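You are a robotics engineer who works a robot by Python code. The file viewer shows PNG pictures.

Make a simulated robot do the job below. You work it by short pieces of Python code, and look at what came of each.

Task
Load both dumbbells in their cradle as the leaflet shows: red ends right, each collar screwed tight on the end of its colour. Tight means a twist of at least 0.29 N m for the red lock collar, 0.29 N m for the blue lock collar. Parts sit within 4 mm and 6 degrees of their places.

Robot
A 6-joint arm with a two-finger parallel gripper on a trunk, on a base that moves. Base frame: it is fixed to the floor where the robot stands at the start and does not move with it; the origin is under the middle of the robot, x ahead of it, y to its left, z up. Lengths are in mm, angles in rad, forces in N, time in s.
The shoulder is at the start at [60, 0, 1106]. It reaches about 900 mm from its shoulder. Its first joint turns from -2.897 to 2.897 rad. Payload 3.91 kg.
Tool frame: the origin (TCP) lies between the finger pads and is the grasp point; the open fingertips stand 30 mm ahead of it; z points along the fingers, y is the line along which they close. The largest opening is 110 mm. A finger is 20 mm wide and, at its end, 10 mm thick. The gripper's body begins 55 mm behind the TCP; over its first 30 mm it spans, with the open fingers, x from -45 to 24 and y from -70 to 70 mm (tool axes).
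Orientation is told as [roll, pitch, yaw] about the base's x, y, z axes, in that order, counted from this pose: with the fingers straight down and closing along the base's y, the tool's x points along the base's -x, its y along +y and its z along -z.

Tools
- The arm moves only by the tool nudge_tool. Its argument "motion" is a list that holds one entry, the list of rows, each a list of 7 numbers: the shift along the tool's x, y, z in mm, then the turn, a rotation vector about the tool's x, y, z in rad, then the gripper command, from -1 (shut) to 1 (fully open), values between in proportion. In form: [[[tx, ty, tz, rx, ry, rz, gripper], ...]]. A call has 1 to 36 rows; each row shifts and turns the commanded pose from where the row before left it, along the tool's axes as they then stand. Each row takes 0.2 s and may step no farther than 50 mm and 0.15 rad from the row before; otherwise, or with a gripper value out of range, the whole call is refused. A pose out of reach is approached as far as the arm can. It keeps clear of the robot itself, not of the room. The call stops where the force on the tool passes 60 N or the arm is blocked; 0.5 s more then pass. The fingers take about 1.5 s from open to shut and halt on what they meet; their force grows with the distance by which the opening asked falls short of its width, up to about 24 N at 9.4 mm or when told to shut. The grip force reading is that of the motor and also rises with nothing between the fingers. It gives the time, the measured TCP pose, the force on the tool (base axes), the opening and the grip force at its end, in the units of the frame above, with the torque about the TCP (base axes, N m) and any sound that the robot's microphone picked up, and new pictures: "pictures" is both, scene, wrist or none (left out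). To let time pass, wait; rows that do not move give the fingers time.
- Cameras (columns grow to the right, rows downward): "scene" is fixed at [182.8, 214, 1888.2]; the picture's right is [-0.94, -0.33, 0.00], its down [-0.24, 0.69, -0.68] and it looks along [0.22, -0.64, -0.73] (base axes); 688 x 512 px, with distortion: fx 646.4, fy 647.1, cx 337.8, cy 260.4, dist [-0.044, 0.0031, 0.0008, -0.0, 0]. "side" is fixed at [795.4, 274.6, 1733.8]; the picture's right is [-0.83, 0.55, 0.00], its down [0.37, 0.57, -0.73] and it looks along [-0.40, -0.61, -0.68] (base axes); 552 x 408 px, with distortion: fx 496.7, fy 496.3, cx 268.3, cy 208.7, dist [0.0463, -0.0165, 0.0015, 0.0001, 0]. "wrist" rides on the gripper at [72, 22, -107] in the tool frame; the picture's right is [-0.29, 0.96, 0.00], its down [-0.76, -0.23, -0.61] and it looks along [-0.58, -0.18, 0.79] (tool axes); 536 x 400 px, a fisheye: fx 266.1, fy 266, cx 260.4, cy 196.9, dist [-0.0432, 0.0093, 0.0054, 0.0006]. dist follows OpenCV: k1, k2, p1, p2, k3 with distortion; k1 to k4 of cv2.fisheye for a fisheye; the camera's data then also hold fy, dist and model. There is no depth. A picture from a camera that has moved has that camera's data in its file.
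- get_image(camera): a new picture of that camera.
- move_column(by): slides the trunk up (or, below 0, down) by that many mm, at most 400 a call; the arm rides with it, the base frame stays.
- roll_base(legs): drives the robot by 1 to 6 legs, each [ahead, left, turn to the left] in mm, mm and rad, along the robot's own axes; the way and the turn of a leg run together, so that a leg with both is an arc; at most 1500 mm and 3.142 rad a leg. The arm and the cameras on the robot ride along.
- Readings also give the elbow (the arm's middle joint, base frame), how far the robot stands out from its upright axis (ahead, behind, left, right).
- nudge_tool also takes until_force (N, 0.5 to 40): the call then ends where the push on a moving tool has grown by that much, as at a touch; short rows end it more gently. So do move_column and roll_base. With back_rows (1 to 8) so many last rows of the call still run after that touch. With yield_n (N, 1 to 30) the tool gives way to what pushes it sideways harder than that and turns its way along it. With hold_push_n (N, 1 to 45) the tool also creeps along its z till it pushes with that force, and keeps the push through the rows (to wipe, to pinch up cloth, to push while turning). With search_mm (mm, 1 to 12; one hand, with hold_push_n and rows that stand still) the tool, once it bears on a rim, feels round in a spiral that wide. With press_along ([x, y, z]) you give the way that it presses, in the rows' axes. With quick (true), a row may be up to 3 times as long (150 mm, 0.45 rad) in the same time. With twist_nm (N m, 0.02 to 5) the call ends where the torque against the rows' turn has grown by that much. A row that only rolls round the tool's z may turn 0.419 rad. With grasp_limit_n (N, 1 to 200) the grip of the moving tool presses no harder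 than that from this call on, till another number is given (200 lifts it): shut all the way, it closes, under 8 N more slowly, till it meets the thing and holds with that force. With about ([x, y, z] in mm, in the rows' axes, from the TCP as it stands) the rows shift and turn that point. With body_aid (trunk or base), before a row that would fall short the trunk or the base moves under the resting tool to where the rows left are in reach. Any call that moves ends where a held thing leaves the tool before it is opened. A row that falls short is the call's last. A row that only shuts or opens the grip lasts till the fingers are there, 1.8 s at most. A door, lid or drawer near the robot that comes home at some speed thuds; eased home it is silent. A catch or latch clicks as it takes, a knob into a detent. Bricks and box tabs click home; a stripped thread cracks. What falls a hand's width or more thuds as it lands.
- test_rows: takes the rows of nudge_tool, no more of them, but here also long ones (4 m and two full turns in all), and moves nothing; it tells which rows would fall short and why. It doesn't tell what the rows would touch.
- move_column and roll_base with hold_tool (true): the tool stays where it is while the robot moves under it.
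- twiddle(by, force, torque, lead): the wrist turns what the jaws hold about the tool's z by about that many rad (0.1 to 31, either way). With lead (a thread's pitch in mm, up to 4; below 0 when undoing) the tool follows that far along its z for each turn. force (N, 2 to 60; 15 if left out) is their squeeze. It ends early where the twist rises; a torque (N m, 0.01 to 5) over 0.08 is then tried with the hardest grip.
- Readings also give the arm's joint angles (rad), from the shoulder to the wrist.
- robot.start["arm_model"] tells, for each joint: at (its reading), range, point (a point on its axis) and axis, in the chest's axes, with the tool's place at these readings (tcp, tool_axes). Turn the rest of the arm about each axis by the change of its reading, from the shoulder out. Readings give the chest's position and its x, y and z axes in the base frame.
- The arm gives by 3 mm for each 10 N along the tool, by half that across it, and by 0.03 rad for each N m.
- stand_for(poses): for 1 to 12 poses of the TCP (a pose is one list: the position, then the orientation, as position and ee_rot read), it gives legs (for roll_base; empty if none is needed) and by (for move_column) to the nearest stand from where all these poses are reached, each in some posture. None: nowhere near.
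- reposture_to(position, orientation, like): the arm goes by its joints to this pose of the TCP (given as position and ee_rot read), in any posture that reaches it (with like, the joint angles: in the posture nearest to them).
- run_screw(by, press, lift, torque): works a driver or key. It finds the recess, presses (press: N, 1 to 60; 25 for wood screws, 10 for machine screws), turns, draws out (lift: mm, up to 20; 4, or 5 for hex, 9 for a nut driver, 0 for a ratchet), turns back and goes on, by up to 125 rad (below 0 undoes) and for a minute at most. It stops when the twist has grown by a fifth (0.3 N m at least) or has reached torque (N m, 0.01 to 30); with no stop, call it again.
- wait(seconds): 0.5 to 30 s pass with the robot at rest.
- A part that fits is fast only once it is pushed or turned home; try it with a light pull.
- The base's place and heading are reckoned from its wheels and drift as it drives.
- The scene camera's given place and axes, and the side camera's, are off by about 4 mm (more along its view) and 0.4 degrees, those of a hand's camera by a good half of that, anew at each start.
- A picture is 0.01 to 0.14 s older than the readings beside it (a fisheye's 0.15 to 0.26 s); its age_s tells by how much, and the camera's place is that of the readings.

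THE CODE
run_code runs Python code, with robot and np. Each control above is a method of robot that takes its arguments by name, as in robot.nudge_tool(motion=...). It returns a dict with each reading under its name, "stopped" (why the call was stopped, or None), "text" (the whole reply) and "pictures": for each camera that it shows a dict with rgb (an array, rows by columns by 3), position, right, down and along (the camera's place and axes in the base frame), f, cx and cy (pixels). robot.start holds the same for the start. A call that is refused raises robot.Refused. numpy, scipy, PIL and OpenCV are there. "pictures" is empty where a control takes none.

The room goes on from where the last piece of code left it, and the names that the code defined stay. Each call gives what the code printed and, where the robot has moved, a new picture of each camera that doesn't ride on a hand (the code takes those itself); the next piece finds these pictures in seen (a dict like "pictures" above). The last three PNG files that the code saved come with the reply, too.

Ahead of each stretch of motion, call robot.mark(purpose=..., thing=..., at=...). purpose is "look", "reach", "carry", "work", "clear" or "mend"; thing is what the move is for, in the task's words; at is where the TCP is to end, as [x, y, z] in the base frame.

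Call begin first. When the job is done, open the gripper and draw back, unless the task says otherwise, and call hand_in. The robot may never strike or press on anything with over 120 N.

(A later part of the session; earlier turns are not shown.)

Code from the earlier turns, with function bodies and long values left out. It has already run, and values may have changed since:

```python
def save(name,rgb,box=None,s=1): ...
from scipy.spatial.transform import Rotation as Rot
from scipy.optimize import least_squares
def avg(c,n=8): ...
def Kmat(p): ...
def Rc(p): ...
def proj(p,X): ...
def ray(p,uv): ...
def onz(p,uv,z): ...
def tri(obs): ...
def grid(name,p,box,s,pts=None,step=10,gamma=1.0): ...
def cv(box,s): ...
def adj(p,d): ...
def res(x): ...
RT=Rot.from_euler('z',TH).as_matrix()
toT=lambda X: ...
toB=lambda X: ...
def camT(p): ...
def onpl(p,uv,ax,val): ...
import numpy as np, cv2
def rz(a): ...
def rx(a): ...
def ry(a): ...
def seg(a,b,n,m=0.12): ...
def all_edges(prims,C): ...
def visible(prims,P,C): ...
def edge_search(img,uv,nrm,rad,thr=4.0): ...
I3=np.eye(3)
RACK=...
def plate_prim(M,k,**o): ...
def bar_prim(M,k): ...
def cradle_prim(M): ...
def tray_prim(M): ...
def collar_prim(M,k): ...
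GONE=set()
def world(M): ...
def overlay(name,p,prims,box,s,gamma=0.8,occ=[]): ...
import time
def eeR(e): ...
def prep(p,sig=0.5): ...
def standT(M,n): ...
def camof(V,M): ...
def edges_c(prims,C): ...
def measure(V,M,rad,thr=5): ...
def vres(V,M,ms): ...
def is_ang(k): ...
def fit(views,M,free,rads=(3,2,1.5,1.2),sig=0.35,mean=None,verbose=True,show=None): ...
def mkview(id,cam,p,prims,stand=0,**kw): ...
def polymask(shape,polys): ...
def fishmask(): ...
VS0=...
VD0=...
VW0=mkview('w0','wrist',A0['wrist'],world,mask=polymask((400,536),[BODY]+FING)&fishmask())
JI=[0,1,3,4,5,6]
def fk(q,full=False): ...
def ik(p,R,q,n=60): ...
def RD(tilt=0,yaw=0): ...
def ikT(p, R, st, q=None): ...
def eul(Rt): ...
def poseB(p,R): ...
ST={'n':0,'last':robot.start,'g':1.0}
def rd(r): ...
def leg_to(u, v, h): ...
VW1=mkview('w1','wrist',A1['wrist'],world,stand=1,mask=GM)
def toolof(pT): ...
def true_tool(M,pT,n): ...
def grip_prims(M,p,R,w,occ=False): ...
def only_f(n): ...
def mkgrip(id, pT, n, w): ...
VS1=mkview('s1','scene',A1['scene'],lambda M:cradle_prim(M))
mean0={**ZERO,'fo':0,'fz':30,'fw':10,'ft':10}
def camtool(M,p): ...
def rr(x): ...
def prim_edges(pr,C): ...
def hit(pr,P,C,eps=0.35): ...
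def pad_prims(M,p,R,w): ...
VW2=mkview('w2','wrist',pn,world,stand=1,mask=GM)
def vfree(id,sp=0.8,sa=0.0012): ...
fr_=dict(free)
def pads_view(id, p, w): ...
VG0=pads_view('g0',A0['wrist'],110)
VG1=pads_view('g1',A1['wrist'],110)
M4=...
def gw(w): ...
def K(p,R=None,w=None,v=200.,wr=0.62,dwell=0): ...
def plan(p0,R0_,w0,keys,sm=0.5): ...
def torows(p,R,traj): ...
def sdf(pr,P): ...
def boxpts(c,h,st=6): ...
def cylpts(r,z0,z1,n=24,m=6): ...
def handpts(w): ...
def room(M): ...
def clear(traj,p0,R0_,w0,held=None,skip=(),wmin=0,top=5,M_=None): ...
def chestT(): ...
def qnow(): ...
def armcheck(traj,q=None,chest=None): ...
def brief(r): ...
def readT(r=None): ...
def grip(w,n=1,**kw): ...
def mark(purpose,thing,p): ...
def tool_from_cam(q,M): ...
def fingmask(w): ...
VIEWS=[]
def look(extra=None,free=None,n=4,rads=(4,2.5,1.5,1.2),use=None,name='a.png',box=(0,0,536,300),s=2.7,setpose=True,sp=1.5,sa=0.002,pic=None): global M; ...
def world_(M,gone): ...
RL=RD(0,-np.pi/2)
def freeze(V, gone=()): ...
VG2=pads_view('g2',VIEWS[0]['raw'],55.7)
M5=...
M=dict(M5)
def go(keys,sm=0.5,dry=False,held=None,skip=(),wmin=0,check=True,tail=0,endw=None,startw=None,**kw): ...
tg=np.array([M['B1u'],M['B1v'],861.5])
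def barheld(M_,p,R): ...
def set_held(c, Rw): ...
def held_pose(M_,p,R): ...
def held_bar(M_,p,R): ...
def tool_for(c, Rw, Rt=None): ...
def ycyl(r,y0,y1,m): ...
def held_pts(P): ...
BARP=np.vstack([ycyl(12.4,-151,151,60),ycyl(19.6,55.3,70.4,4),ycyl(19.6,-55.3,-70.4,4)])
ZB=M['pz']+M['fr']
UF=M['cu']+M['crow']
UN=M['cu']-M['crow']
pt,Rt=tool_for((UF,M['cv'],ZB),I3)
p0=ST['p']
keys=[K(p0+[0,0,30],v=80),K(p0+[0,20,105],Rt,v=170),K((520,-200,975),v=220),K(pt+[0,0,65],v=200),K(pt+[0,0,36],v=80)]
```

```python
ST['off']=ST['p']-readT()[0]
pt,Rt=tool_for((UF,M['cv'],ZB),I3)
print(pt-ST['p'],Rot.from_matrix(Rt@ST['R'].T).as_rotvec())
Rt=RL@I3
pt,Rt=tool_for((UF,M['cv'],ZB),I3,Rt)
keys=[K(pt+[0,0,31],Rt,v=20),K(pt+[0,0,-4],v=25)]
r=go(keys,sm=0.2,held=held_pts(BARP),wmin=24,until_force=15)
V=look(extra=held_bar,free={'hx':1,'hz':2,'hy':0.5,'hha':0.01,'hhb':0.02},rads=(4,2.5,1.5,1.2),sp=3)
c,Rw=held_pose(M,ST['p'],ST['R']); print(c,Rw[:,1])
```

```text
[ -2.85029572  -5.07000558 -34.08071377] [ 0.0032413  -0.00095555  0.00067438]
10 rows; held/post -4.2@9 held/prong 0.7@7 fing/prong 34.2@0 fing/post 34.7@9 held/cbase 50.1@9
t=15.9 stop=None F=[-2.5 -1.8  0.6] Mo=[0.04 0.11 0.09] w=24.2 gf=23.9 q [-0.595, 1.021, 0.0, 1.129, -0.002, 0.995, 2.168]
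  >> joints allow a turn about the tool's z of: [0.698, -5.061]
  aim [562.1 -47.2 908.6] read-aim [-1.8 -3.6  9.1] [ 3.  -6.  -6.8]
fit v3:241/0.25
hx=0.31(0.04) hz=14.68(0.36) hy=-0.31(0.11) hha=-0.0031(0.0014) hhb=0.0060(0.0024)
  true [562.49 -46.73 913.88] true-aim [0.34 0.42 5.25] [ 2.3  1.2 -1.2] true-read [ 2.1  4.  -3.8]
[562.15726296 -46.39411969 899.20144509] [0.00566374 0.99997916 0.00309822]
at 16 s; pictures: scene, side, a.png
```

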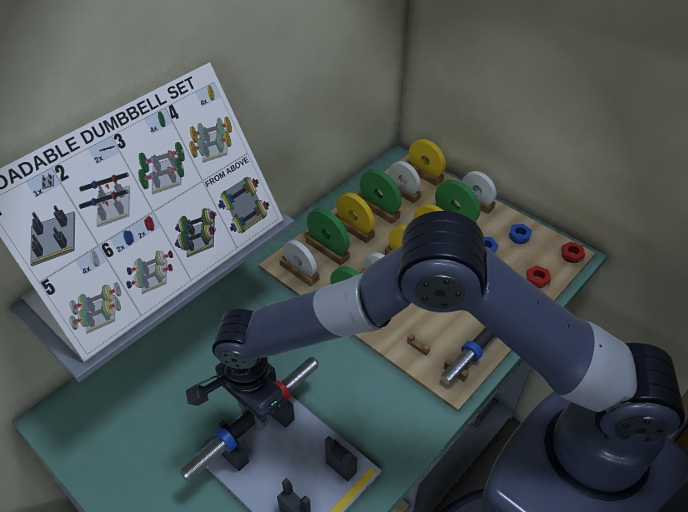

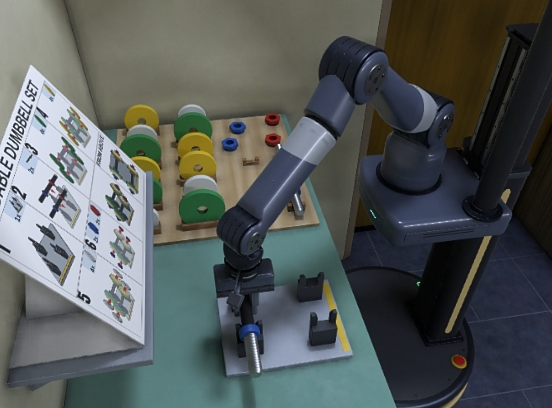

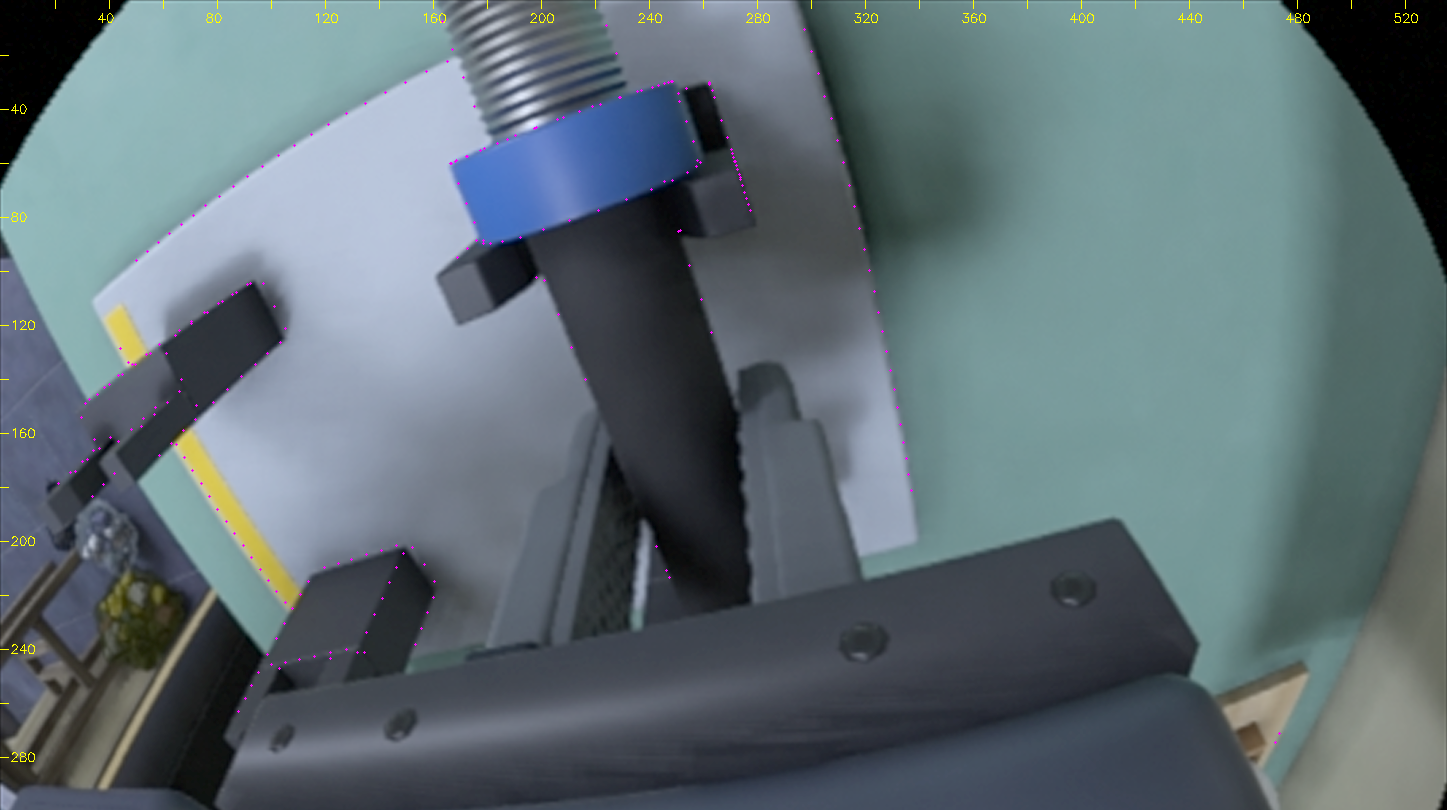

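```python
GONE.discard('B1'); M.update(B1u=562.1,B1v=-46.5,B1z=898.8,B1a=0.,B1b=0.)
MOLD={'B1':(465.99,-506.32,849.01)}
mark('clear','dumbbell bar',ST['p']); grip(46)
tg=np.array([M['B2u'],M['B2v'],860.])
mark('reach','second dumbbell bar',tg)
p0=ST['p']
go([K(p0+[0,0,62],RL,52,v=130),K((440,-380,965),RL,56,v=230),K(tg+[0,0,85],v=200),K(tg+[0,0,47],v=110)])
V=look(free={'B2u':0.5,'B2v':0.5,'B2a':0.003},rads=(7,4,2.5,1.5,1.2),sp=3)
```

```text
t=18.5 stop=None F=[-0.1 -0.2 -1.2] Mo=[-0.   -0.02 -0.02] w=45.7 gf=0.2 q [-0.595, 1.021, 0.0, 1.133, 0.0, 0.991, 2.169]
  >> joints allow a turn about the tool's z of: [0.698, -5.061]
18 rows; fing/B1h 10.5@0 fing/B1f 24.9@5 fing/B2h 27.1@17 fing/B1e 31.3@6 fing/prong 34.9@0
t=23.0 stop=None F=[ 0.1  0.3 -0.2] Mo=[-0.01  0.02 -0.02] w=55.7 gf=0.0 q [0.48, 0.627, 0.0, 2.056, -0.023, 0.457, 1.114]
  >> joints allow a turn about the tool's z of: [1.92, -4.014]
  aim [ 375.2 -506.3  907. ] read-aim [-5.1 -3.1 -4.6] [-1.  -4.  -8.8]
fit v4:323/0.20
B2u=375.09(0.09) B2v=-506.45(0.17) B2a=-0.0014(0.0010)
  true [ 369.47 -510.53  898.3 ] true-aim [-5.74 -4.21 -8.7 ] [-2.6 -2.8 -4.5] true-read [-0.6 -1.1 -4.1]
at 23 s; pictures: scene, side, a.png
```

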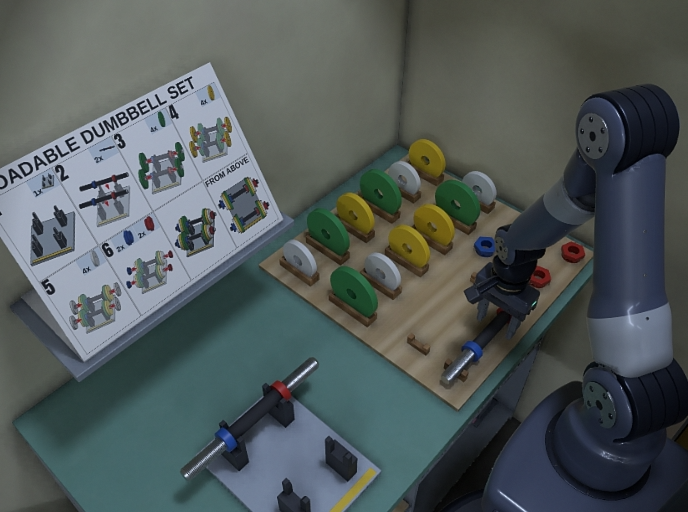

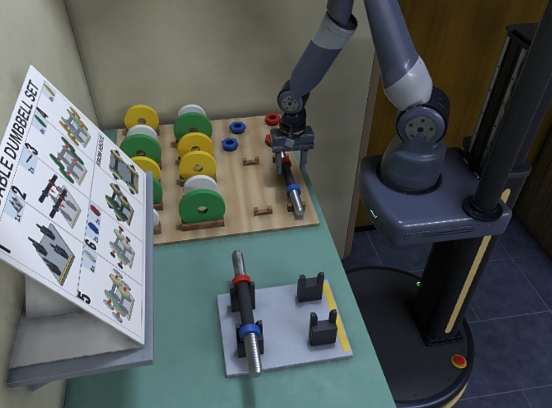

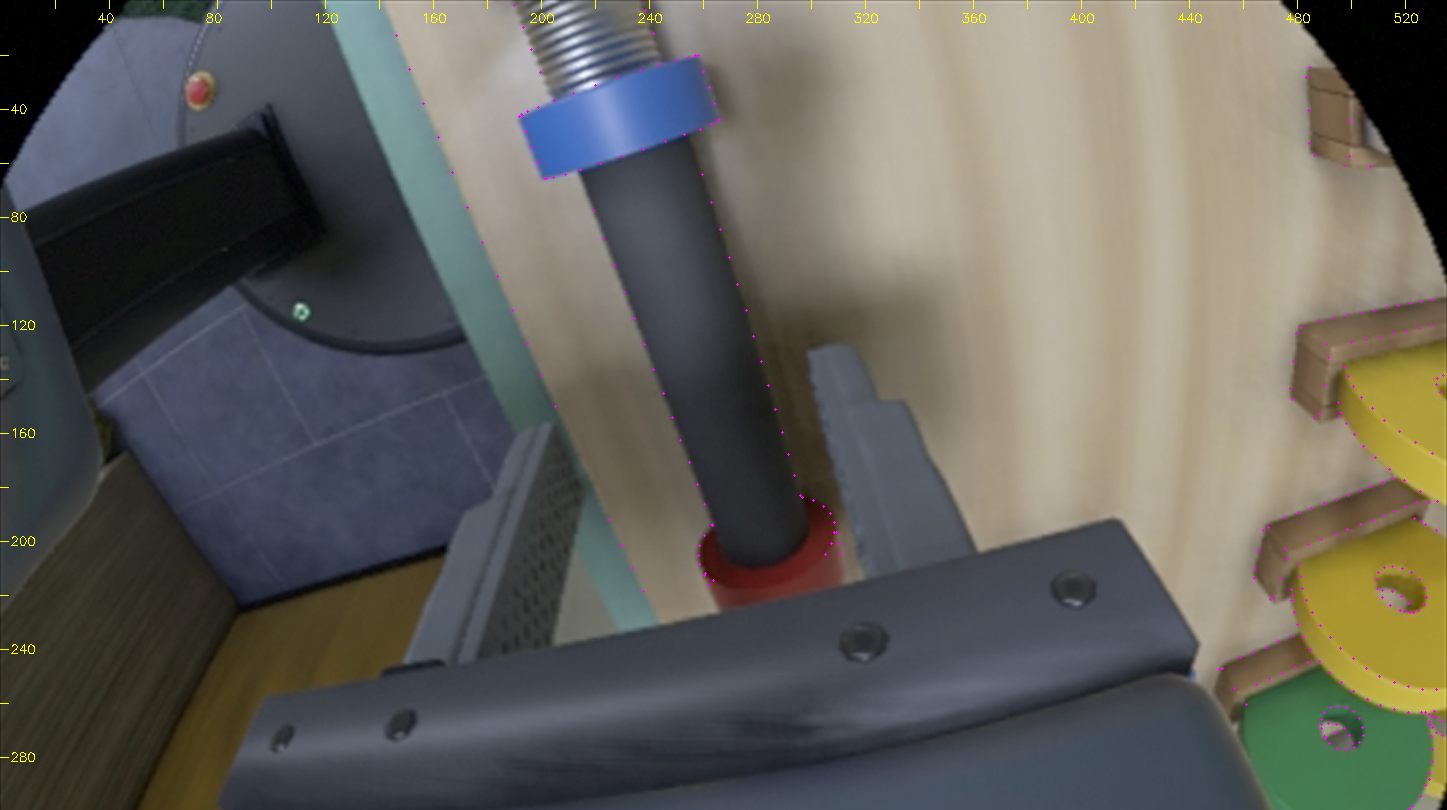

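```python
def comp(a,b): return a[0]+a[1]@b[0],a[1]@b[1]
def inv(a): return -a[1].T@a[0],a[1].T
def rv(R): return Rot.from_matrix(R).as_rotvec()
def Rv(v): return Rot.from_rotvec(v).as_matrix()
def readO(r): return toT(r['position']),RT.T@eeR(r['ee_rot'])
starts=[tool_from_cam(camof(VW2,M4),M4),tool_from_cam(camof(VIEWS[0],M5),M5)]+[VIEWS[i]['true'] for i in (1,2,3)]
rel=[(np.zeros(3),I3)]
for s,V in zip(starts,VIEWS): rel.append(comp(rel[-1],comp(inv(s),V['aim'])))
reads=[None]+[V['read'] for V in VIEWS]
r_w2=dict(position=[362.8,-413.4,1148.4],ee_rot=[0.002,-0.003,-0.405],force=[0,0,0],**{k:VIEWS[0]['read'][k] for k in ('chest position','chest axes')}); r_w2['joint angles']=[-0.293,0.354,0,1.463,-0.003,1.332,0.295]; reads[0]=r_w2
c0=readO(r_w2)
def rs(x,show=False):
    T0_=(c0[0]+x[:3],Rv(x[3:])@c0[1]); o=[]
    for i,(T,r) in enumerate(zip(rel,reads)):
        c=comp(T0_,T); a=readO(r); e=np.r_[a[0]-c[0],rv(a[1]@c[1].T)*1000]
        if show: print(i,e.round(1),r['force'],r['chest position'],np.array(r['chest axes'])[2])
        o+=list(e/[1,1,1,2,2,2]*(0.3 if i in (3,4) else 1))
    return o
s=least_squares(rs,np.zeros(6),x_scale=[1,1,1,.001,.001,.001]); rs(s.x,True)
T0_=(c0[0]+s.x[:3],Rv(s.x[3:])@c0[1]); cmds=[comp(T0_,T) for T in rel]
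trues=[tool_from_cam(camof(VW2,M),M)]+[tool_from_cam(camof(V,M),M) for V in VIEWS]
Rs_,t_=standT(M,1)
for c,t in zip(cmds,trues):
    c=comp((t_,Rs_),c); print(c[0].round(),(t[0]-c[0]).round(1),(rv(t[1]@c[1].T)*1000).round(1))
```

```text
0 [-0.2 -0.9  0.1 -0.7 -0.9 -0. ] [0, 0, 0] [-105.5, -342.3, 1109.2] [-0.0098 -0.0045  0.9999]
1 [ 0.4  0.6  0.3 -0.2  0.7  0.7] [0.1, 0.0, 0.1] [-105.5, -342.3, 1109.2] [-0.0098 -0.0045  0.9999]
2 [ 0.8 -0.3  0.2  1.   0.2  0.8] [-0.6, 0.9, 0.1] [-105.5, -342.3, 1109.2] [-0.0098 -0.0045  0.9999]
3 [-0.7 -0.1 -1.2 -2.   1.2  1.1] [0.3, 1.0, -12.8] [-103.4, -340.3, 1109.1] [-0.0084 -0.0033  1.    ]
4 [-1.   0.8  6.  -0.  -2.1  1.2] [-3.0, -0.7, 0.6] [-103.2, -340.7, 1110.1] [-0.0093 -0.0035  1.    ]
5 [-0.9  0.5 -1.1 -1.8  1.1 -2. ] [0.2, 0.2, -0.2] [-104.2, -342.8, 1109.3] [-0.01   -0.0044  0.9999]
[ 494. -247. 1148.] [-1.5  1.1 -0.1] [-1.3  0.   2.3]
[ 468. -507.  906.] [-0.5 -0.2 -3.7] [-3.   4.2  3.6]
[ 467. -506.  865.] [-0.6 -0.6 -4.7] [2.2 2.9 3.3]
[564. -47. 950.] [ 0.9  4.6 -3.1] [-3.   3.9  8. ]
[561. -52. 912.] [1.2 4.9 2.2] [-0.7  5.1  6.8]
[ 371. -510.  903.] [-1.5 -0.6 -5.2] [-3.4  2.2  2.3]
at 23 s; pictures: none, as the robot has not moved
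```

```python
lib4=r'''
NST=8
def skew(v): return np.array([[0,-v[2],v[1]],[v[2],0,-v[0]],[-v[1],v[0],0]])
def chestO(r): return toT(r['chest position']),RT.T@np.array(r['chest axes']).T
def feats(c,n,ch,q0,load=0):
    cp,cR=ch; u_,_,vt=np.linalg.svd(cR); cR=u_@vt
    q,e=ik(cR.T@(c[0]-cp),cR.T@c[1],q0); pp,RR,ps,ax=fk(q,True); pp=cR@pp+cp; ps=ps@cR.T+cp; ax=ax@cR.T
    F=[]; tw=lambda a,o:np.r_[np.cross(a,pp-o),a]; J=[tw(ax[i],ps[i]) for i in range(6)]
    for i in range(6): F+=[J[i]*0.004,J[i]*0.002*np.sin(q[i]),J[i]*0.002*np.cos(q[i])]
    for i in (1,2,3,4):
        tq=np.cross((pp+ps[4])/2-ps[i],[0,0,-1])@ax[i]/500; F.append(J[i]*tq*0.005); F.append(J[i]*np.cross(pp-ps[i],[0,0,-1])@ax[i]*0+J[i]*(np.cross(pp-ps[i],[0,0,-1])@ax[i])/500*load/12*0.003)
    for a,b in ((ps[1],ps[2]),(ps[2],ps[4]),(ps[4],pp)): F.append(np.r_[(b-a)/np.linalg.norm(b-a),0,0,0]*1.0)
    for j in range(3):
        F.append(np.r_[c[1][:,j],0,0,0]*1.0); F.append(np.r_[0,0,0,c[1][:,j]]*0.002)
        F.append(np.r_[I3[j]*2,0,0,0]); F.append(tw(I3[j],cp)*0.003)
    F.append(np.r_[pp-[500,-300,900],0,0,0]*0.003); F.append(np.r_[0,0,load/12,0,0,0]*1.5)
    for s in range(1,NST+1):
        on=float(s==n)
        F+=[np.r_[1,0,0,0,0,0]*on*4.,np.r_[0,1,0,0,0,0]*on*4.,np.r_[0,0,1,0,0,0]*on*0.8,tw(I3[2],cp)*on*0.006,tw(I3[0],cp*[1,1,0])*on*0.0006,tw(I3[1],cp*[1,1,0])*on*0.0006]
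    return np.array(F).T,q
SIG=np.array([0.6,0.6,0.6,0.002,0.002,0.0015])
def nominal(c,n): Rs,t=standT(M,n); return comp((t,Rs),c)
def refit_err(verbose=False):
    A=[];b=[]
    for d in DATA:
        c=nominal(d['c'],d['n']); t=tool_from_cam(camof(d['V'],M),M); Rs,_=standT(M,d['n'])
        e=np.r_[Rs.T@(t[0]-c[0]),Rs.T@rv(t[1]@c[1].T)]; A.append(d['F']/SIG[:,None]); b.append(e/SIG)
    A=np.vstack(A);b=np.concatenate(b); w=np.ones(len(b))
    for it in range(4):
        x=np.linalg.solve(A.T@(A*w[:,None])+np.eye(A.shape[1]),A.T@(w*b)); r=b-A@x; w=1/(1+(r/2.5)**2)
    ST['x']=x
    if verbose: print((r.reshape(-1,6)*SIG*[1,1,1,1000,1000,1000]).round(1))
def add_data(V,c,r,n,load):
    F,q=feats(c,n,chestO(r),np.array(r['joint angles'])[JI],load); DATA.append(dict(V=V,c=c,n=n,F=F,load=load))
def pred(c,load,q0=None):
    F,q=feats(c,ST['n'],chestO(ST['last']),qnow() if q0 is None else q0,load); e=F@ST['x']
    return nominal((c[0]+e[:3],Rv(e[3:])@c[1]),ST['n']),q
def go(keys,sm=0.5,dry=False,held=None,skip=(),wmin=0,check=True,tail=0,endw=None,startw=None,load=None,keep=None,quiet=False,**kw):
    # keys are true poses; the rows go from the commanded pose
    load=ST['load'] if load is None else load
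    w0=ST['w'] if startw is None else startw
    tr=plan(ST['p'],ST['R'],w0,keys,sm)
    if check: print(len(tr),'rows;',clear(tr,ST['p'],ST['R'],w0,held,skip,wmin))
    Rs,t=standT(M,ST['n']); toO=inv((t,Rs))
    t0,q=pred(ST['c'],load); dp=ST['p']-t0[0]; dr=rv(ST['R']@t0[1].T)
    cs=[]; ep=ST['p']-nominal(ST['c'],ST['n'])[0]; er=rv(ST['R']@nominal(ST['c'],ST['n'])[1].T); far=0
    for p,R,w in tr:
        far=max(far,np.linalg.norm(p-ST['p'])+100*np.linalg.norm(rv(R@ST['R'].T))); k=np.exp(-(far/200)**2)
        if keep is not None: k=keep
        c=comp(toO,(p-ep,Rv(-er)@R)); tp,q=pred(c,load,q); nm=nominal(c,ST['n'])
        ep=tp[0]-nm[0]+k*dp; er=rv(tp[1]@nm[1].T)+k*dr
        c=comp(toO,(p-ep,Rv(-er)@R)); cs.append((c[0],c[1],w))
    cs+=[cs[-1]]*tail
    if startw is not None: cs=[(ST['c'][0],ST['c'][1],startw)]+cs
    if endw is not None: cs=cs+[(cs[-1][0],cs[-1][1],endw)]
    rows=torows(ST['c'][0],ST['c'][1],cs)
    for rw in rows:
        for i in range(6):
            if abs(rw[i])<1e-7: rw[i]=0.
    if dry: print('  ',armcheck(tr)); print('  ',robot.test_rows(motion=[rows[:36]])['text']); return tr
    for i in range(0,len(rows),36):
        r=rd(robot.nudge_tool(motion=[rows[i:i+36]],**kw))
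        if r['stopped']: break
    ST['c']=cs[-1][:2]; ST['w']=cs[-1][2]; ST['p'],ST['R']=tr[-1][:2]; ST['load']=load
    if r['stopped']:
        a=readO(r); ST['c']=(a[0],ST['c'][1]); ST['p']=nominal(ST['c'],ST['n'])[0]+ep; ST['sure']=False; print('  STOPPED: pose from the reading')
    brief(r); a=readO(r); print('  aim',ST['p'].round(1),'read-cmd',(a[0]-ST['c'][0]).round(1),(rv(a[1]@ST['c'][1].T)*1000).round(1))
    return r
def resync(gain=1.0):
    a=readO(ST['last']); c=ST['c']; ST['c']=(c[0]+gain*(a[0]-c[0]),Rv(gain*rv(a[1]@c[1].T))@c[1])
def learn(V):
    add_data(V,ST['c'],ST['last'],ST['n'],ST['load']); refit_err()
def brief(r):
    print('t=%.1f stop=%s F=%s Mo=%s w=%.1f gf=%.1f'%(r['time_s'],r['stopped'],np.round(toT(r.get('mean force',r['force'])),1),np.round(toT(r['moment']),2),r['grip_width'],r['grasp_force']),'q',r['joint angles'])
    known=('time_s','position','ee_rot','force','mean force','moment','grip_width','grasp_force','joint angles','elbow','trunk','robot x','stands out','chest','joints allow')
    for l in r['text'].split('\n'):
        if not l.startswith(known): print('  >>',l)
'''
open('lib4.py','w').write(lib4); exec(lib4)
DATA=[]
for i,(V,ld) in enumerate(zip([VW2]+VIEWS,[0,0,0,12.8,None,0])):
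    if ld is not None: add_data(V,cmds[i],reads[i],1,ld)
refit_err(True)
ST['c']=cmds[-1]; ST['load']=0
tg=np.array([M['B2u'],M['B2v'],859.5])
go([K(tg+[0,0,24],RL,50,v=60),K(tg,RL,44,v=70)],sm=0.4,endw=0)
V=look(free={'B2u':1,'B2v':1,'B2a':0.01})
```

```text
Traceback (most recent call last):
  File "code29", line 83, in <module>
    if ld is not None: add_data(V,cmds[i],reads[i],1,ld)
                       ~~~~~~~~^^^^^^^^^^^^^^^^^^^^^^^^^
ValueError: operands could not be broadcast together with shapes (6,) (3,)
at 23 s; pictures: none, as the robot has not moved
```

```python
lib4=lib4.replace("J[i]*np.cross(pp-ps[i],[0,0,-1])@ax[i]*0+",""); exec(lib4)
DATA=[]
for i,(V,ld) in enumerate(zip([VW2]+VIEWS,[0,0,0,12.8,None,0])):
    if ld is not None: add_data(V,cmds[i],reads[i],1,ld)
refit_err(True)
ST['c']=cmds[-1]; ST['load']=0
tg=np.array([M['B2u'],M['B2v'],859.5])
go([K(tg+[0,0,24],RL,50,v=60),K(tg,RL,44,v=70)],sm=0.4,endw=0)
V=look(free={'B2u':1,'B2v':1,'B2a':0.01})
```

```text
[[-0.3 -0.1  0.6  0.   0.4 -0. ]
 [-0.1  0.4  0.3 -1.7  1.1  0.2]
 [ 0.  -0.2 -0.3  3.3 -0.3 -0.2]
 [ 0.4  0.2  0.  -0.6  1.2  1.5]
 [-0.1 -0.2 -1.1 -2.4 -1.  -0.8]]
6 rows; fing/tray 5.3@5 fing/B2h 9.6@5 fing/table 13.3@5 fing/B2f 42.6@0 body/B2h 52.9@5
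t=25.3 stop=None F=[-1.   0.8  0.3] Mo=[-0.06 -0.01  0.02] w=24.9 gf=23.5 q [0.466, 0.756, 0.0, 2.033, -0.01, 0.358, 1.112]
  aim [ 375.1 -506.4  859.5] read-cmd [-0.5  0.9  0.6] [3.9 1.3 1.7]
fit v5:207/0.19
B2u=375.31(0.12) B2v=-506.26(0.21) B2a=-0.0012(0.0015)
  true [ 375.59 -505.81  860.59] true-aim [0.51 0.64 1.09] [6.  2.2 0.3] true-read [-0.6 -0.7 -5.1]
at 25 s; pictures: scene, side, a.png
```

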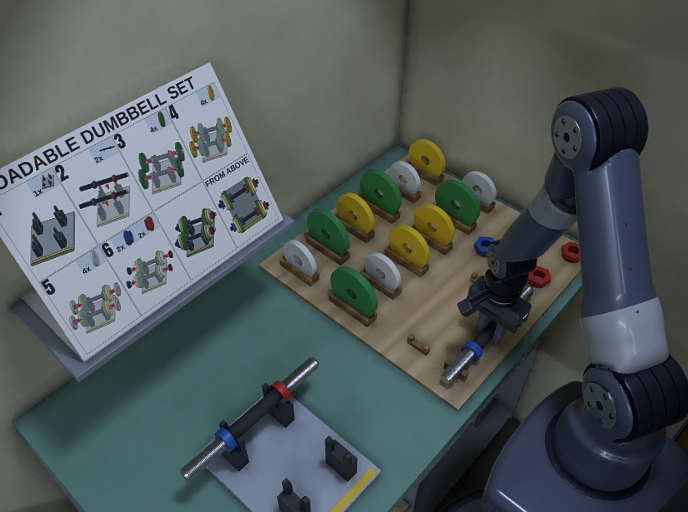

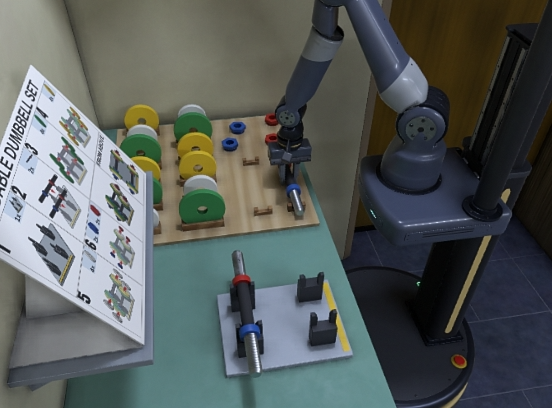

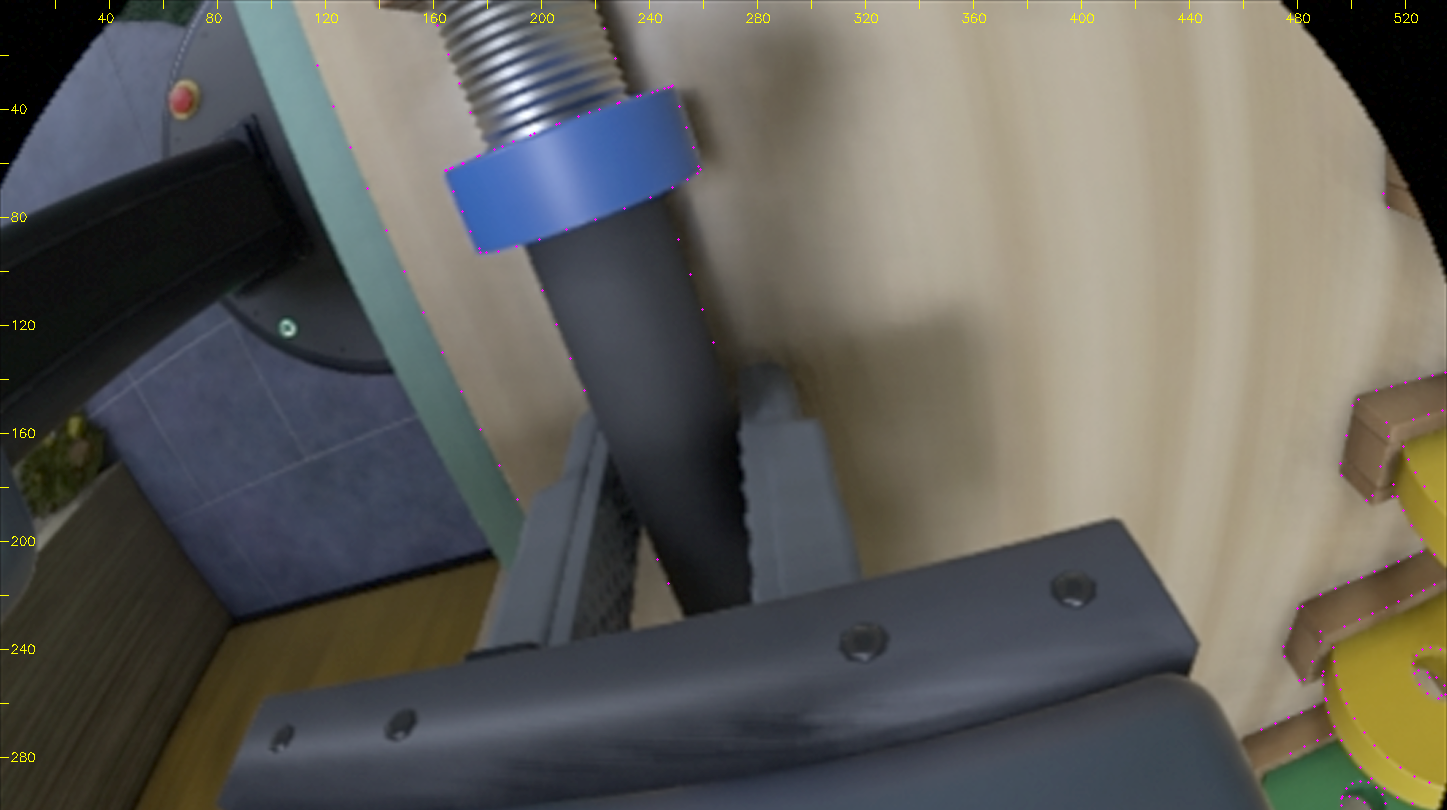

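```python
learn(V)
set_held((M['B2u'],M['B2v'],849.),rz(M['B2a'])); GONE.add('B2'); M['hz']+=2.5
pt,Rt=tool_for((UN,M['cv'],898.8),I3,RL)
mark('carry','second dumbbell bar',pt)
p0=ST['p']
keys=[K(p0+[0,0,30],v=80),K(p0+[4,25,100],Rt,v=170),K((400,-200,972),v=220),K(pt+[0,0,60],v=200),K(pt+[0,0,34],v=80)]
go(keys,held=held_pts(BARP),wmin=24,load=12.8)
V=look(extra=held_bar,free={'hx':1,'hz':2,'hy':0.5,'hha':0.01,'hhb':0.02},rads=(6,4,2.5,1.5,1.2),sp=3)
c,Rw=held_pose(M,ST['p'],ST['R']); print(c,Rw[:,1])
```

```text
in hand [-0.53 -0.26 11.59]
19 rows; held/tray 6.0@0 fing/tray 9.6@0 held/prong 13.1@18 held/table 14.0@0 fing/table 17.6@0
t=29.5 stop=None F=[  0.5   0.4 -13.5] Mo=[-0.02  0.    0.  ] w=24.9 gf=23.9 q [-0.784, 0.728, 0.0, 1.593, 0.0, 0.829, 2.353]
  aim [411.1 -46.3 946.9] read-cmd [ 0.4 -0.3 -0.6] [-2.1  3.2  1.7]
fit v6:489/0.26
hx=-0.53(0.04) hz=11.75(0.35) hy=-0.33(0.11) hha=-0.0052(0.0013) hhb=0.0009(0.0024)
  true [412.5  -45.43 947.07] true-aim [1.41 0.86 0.18] [-2.9  6.  -2.8] true-read [ 0.3  5.7 -2.2]
[412.10014477 -45.98903325 935.3228911 ] [ 0.00956301  0.99992162 -0.00808119]
at 30 s; pictures: scene, side, a.png
```

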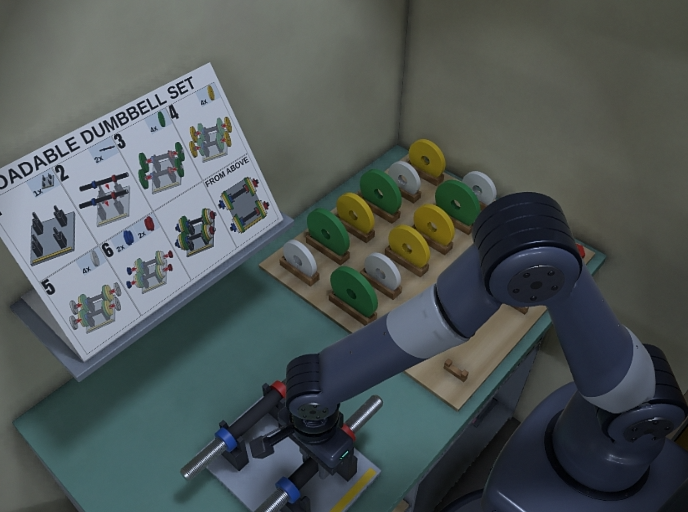

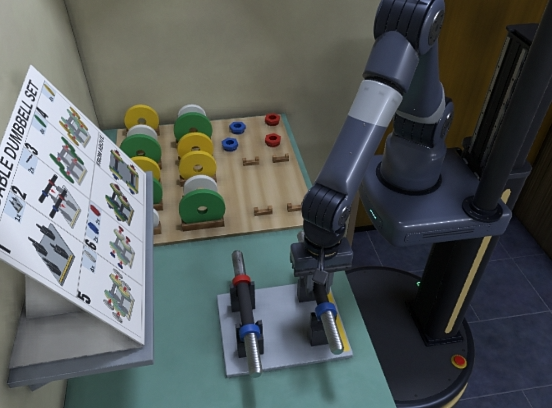

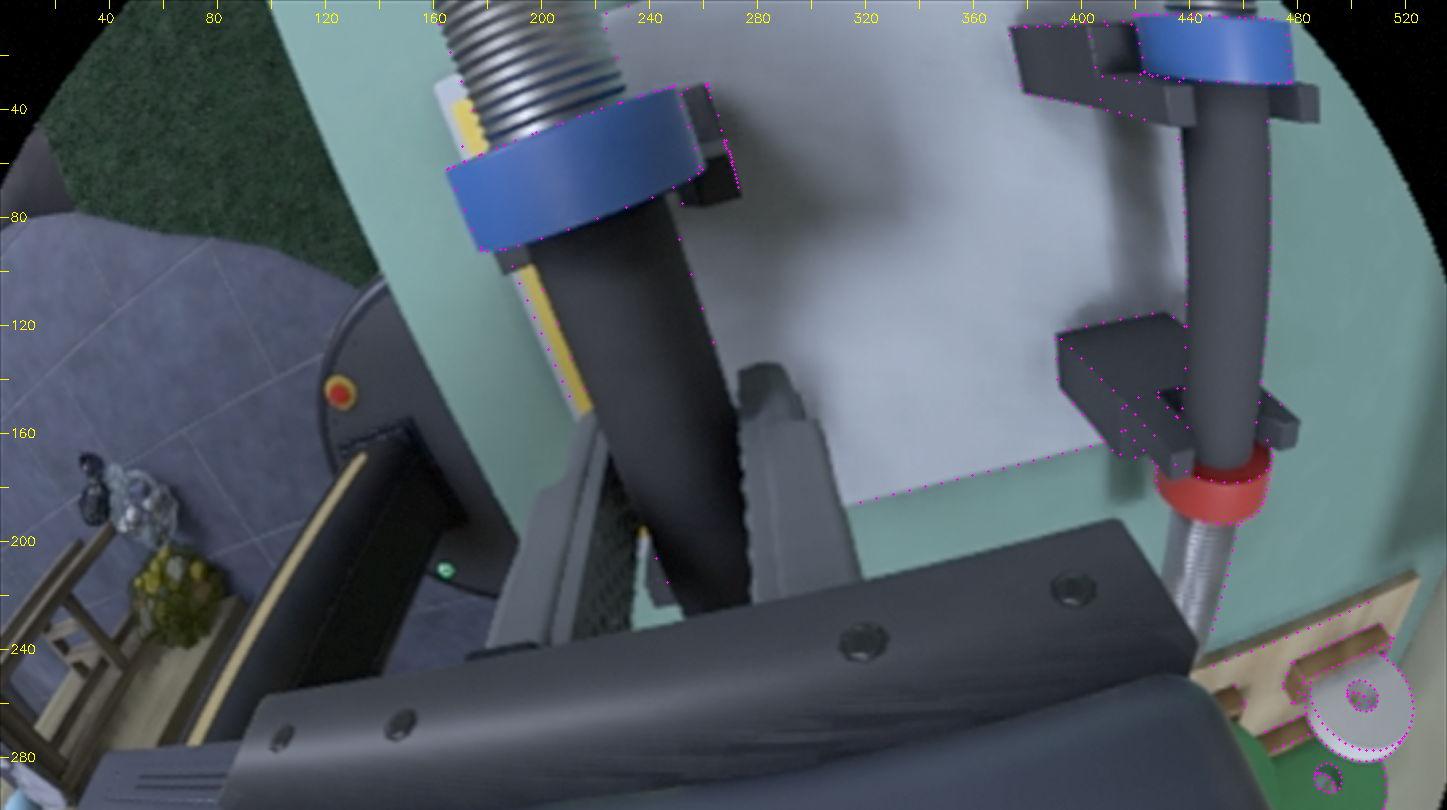

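```python
learn(V)
Rt=rz(0.004)@RL
pt,Rt=tool_for((UN,M['cv']+0.1,898.8),I3,Rt)
keys=[K(pt+[0,0,28],Rt,v=25),K(pt+[0,0,-4.5],v=25)]
r=go(keys,sm=0.2,held=held_pts(BARP),wmin=24,until_force=17)
V=look(extra=held_bar,free={'hx':1,'hz':2,'hy':0.5,'hha':0.01,'hhb':0.02},rads=(4,2.5,1.5,1.2),sp=3)
c,Rw=held_pose(M,ST['p'],ST['R']); print(c,Rw[:,1])
```

```text
10 rows; held/post -4.3@9 held/prong 0.9@8 fing/prong 34.3@8 fing/post 34.3@8 held/cbase 50.0@9
t=31.7 stop=None F=[-3.5 -0.8 -0.2] Mo=[-0.11 -0.    0.08] w=24.9 gf=24.3 q [-0.782, 0.799, 0.0, 1.614, 0.0, 0.726, 2.351]
  aim [411.2 -46.2 906.1] read-cmd [-0.3  0.3  4.7] [ 2.  -1.8 -4.1]
fit v7:391/0.28
hx=-0.52(0.04) hz=11.75(0.37) hy=-0.34(0.11) hha=-0.0042(0.0014) hhb=-0.0003(0.0024)
  true [411.85 -51.71 909.91] true-aim [ 0.7  -5.53  3.86] [ 9.1 -8.7 -0.4] true-read [ 1.6 -0.5 -4.2]
[411.61937616 -52.12429411 898.15100624] [0.0021117  0.99999377 0.00282711]
at 32 s; pictures: scene, side, a.png
```

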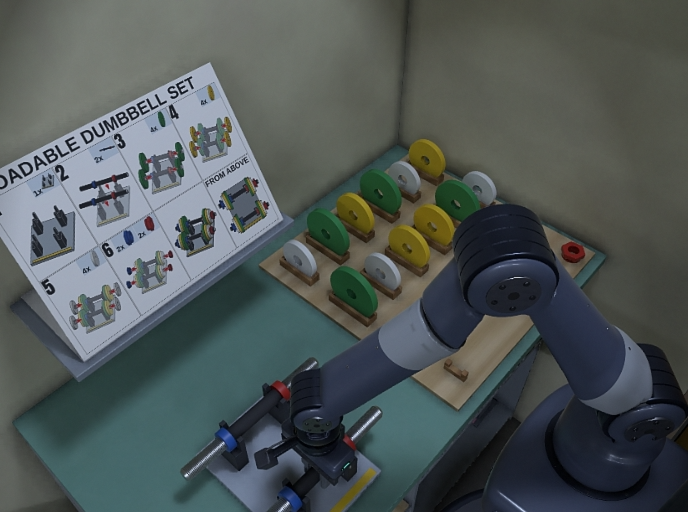

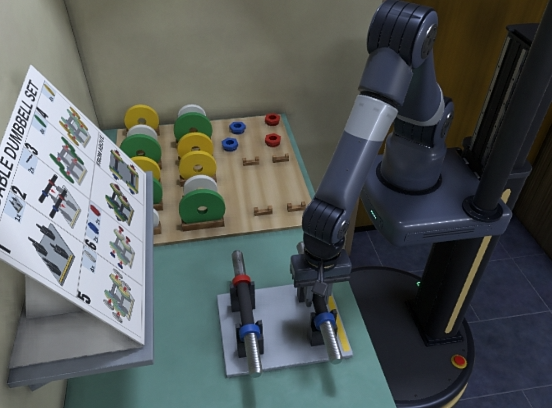

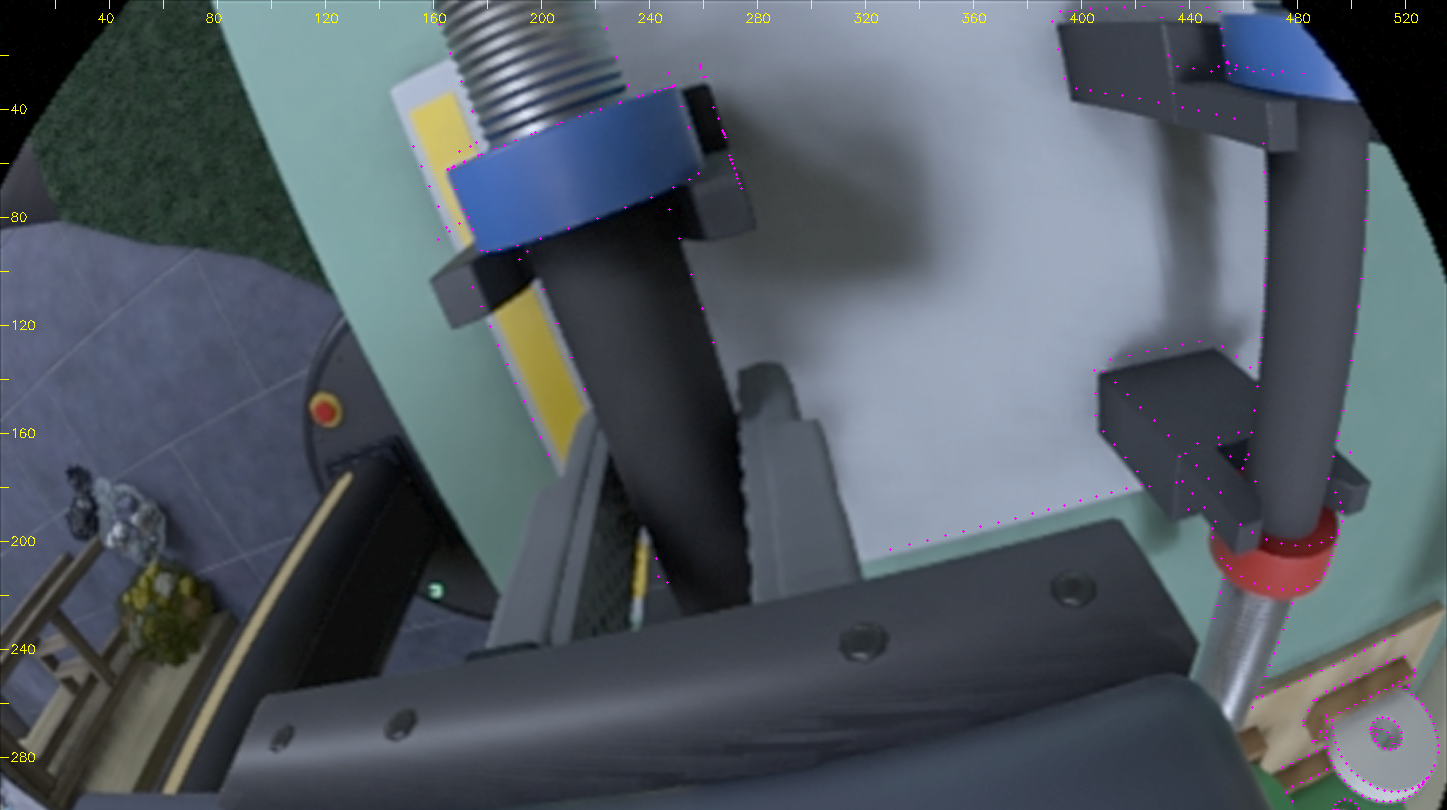

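```python
exec(r'''
def init_view(V,M,pt,Rt):
    id=V['id']; ct=camtool(M,V['p']); pos=pt+Rt@ct['position']; Rm=Rc(ct)@Rt.T
    Rs,t=standT(M,V['stand']); pos=Rs.T@(pos-t); Rm=Rm@Rs
    d=np.r_[V['Rm']@(pos-V['p']['position']),rv((Rm@V['Rm'].T).T)]
    for i in range(6): M['%s_%d'%(id,i)]=d[i]-M['H%d'%i]
def score(V,M):
    m=measure(V,M,2.0); r=vres(V,M,m); return float((m['w']*np.exp(-(r/0.6)**2)).sum()),len(r)
def look(extra=None,free=None,n=4,rads=(4,2.5,1.5,1.2),use=None,name='a.png',box=(0,0,536,300),s=2.7,sp=2.,sa=0.005,pic=None,at=None,multi=True,mean=None):
    global M
    p=pic or avg('wrist',n); id='v%d'%len(VIEWS); w=ST['last']['grip_width']; gone=set(GONE)
    def prims(M_):
        o=world_(M_,gone)
        if extra: o=o+extra(M_,*tool_from_cam(camof(V,M_),M_))
        return o
    V=mkview(id,'wrist',p,prims,stand=ST['n'],mask=fingmask(w),use=use); V['raw']=p; V['aim']=(ST['p'].copy(),ST['R'].copy()); V['read']=ST['last']; V['gone']=gone; VIEWS.append(V)
    fr=vfree(id,sp,sa); at=at or V['aim']; init_view(V,M,*at); mu={k:M[k] for k in fr}; mu.update(mean or {})
    best=None
    starts=[np.zeros(3)]+([s_*2.5*I3[j] for j in range(3) for s_ in (-1,1)] if multi else [])
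    for d in starts:
        M2=dict(M); init_view(V,M2,at[0]+d,at[1]); M2=fit([V],M2,fr,rads=(rads[0],2.5,1.5),mean=mu,verbose=False); sc=score(V,M2)[0]
        if best is None or sc>best[0]+1: best=(sc,M2)
    fr.update(free or {})
    M=fit([V],best[1],fr,rads=rads,mean=mu,show=lambda k:'_' not in k)
    q=camof(V,M); pt,Rt=tool_from_cam(q,M); V['true']=(pt,Rt); V['M']=dict(M)
    print('  true',pt.round(2),'true-aim',(pt-ST['p']).round(2),(rv(Rt@ST['R'].T)*1000).round(1),'score %.0f/%d'%score(V,M))
    ST['p'],ST['R']=pt,Rt
    if name: show(V,name,box,s)
    return V
def show(V,name='a.png',box=(0,0,536,300),s=2.7):
    q=camof(V,M); pr=V['prims'](M); P_,T_,L_=all_edges(pr,q['position']); uv=proj(q,P_); ok=(uv[:,0]>0)&(uv[:,0]<535)&(uv[:,1]>0)&(uv[:,1]<399)
    P_,uv=P_[ok],uv[ok]; ok=visible(pr,P_,q['position'])&V['mask'][uv[:,1].round().astype(int),uv[:,0].round().astype(int)]
    return grid(name,q,box,s,uv[ok],step=20,gamma=0.7)
''')
Vb=VIEWS[-1]; ST['p'],ST['R']=Vb['aim']; 
t=time.time()
V=look(extra=held_bar,free={'hx':1,'hz':2,'hy':0.5,'hha':0.01,'hhb':0.02},pic=Vb['raw'],at=(Vb['aim'][0]+[0,0,4.5],Vb['aim'][1])); print(time.time()-t)
c,Rw=held_pose(M,ST['p'],ST['R']); print(c,Rw[:,1])
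```

```text
fit v8:498/0.26
hx=-0.52(0.04) hz=11.76(0.36) hy=-0.34(0.11) hha=-0.0040(0.0014) hhb=-0.0002(0.0024)
  true [411.79 -46.76 911.86] true-aim [ 0.63 -0.58  5.81] [ 1.1  2.9 -5.4] score 323/512
5.996407985687256
[411.41396906 -47.26467013 900.09509447] [ 0.00696119  0.99996249 -0.00515463]
at 32 s; pictures: a.png
```

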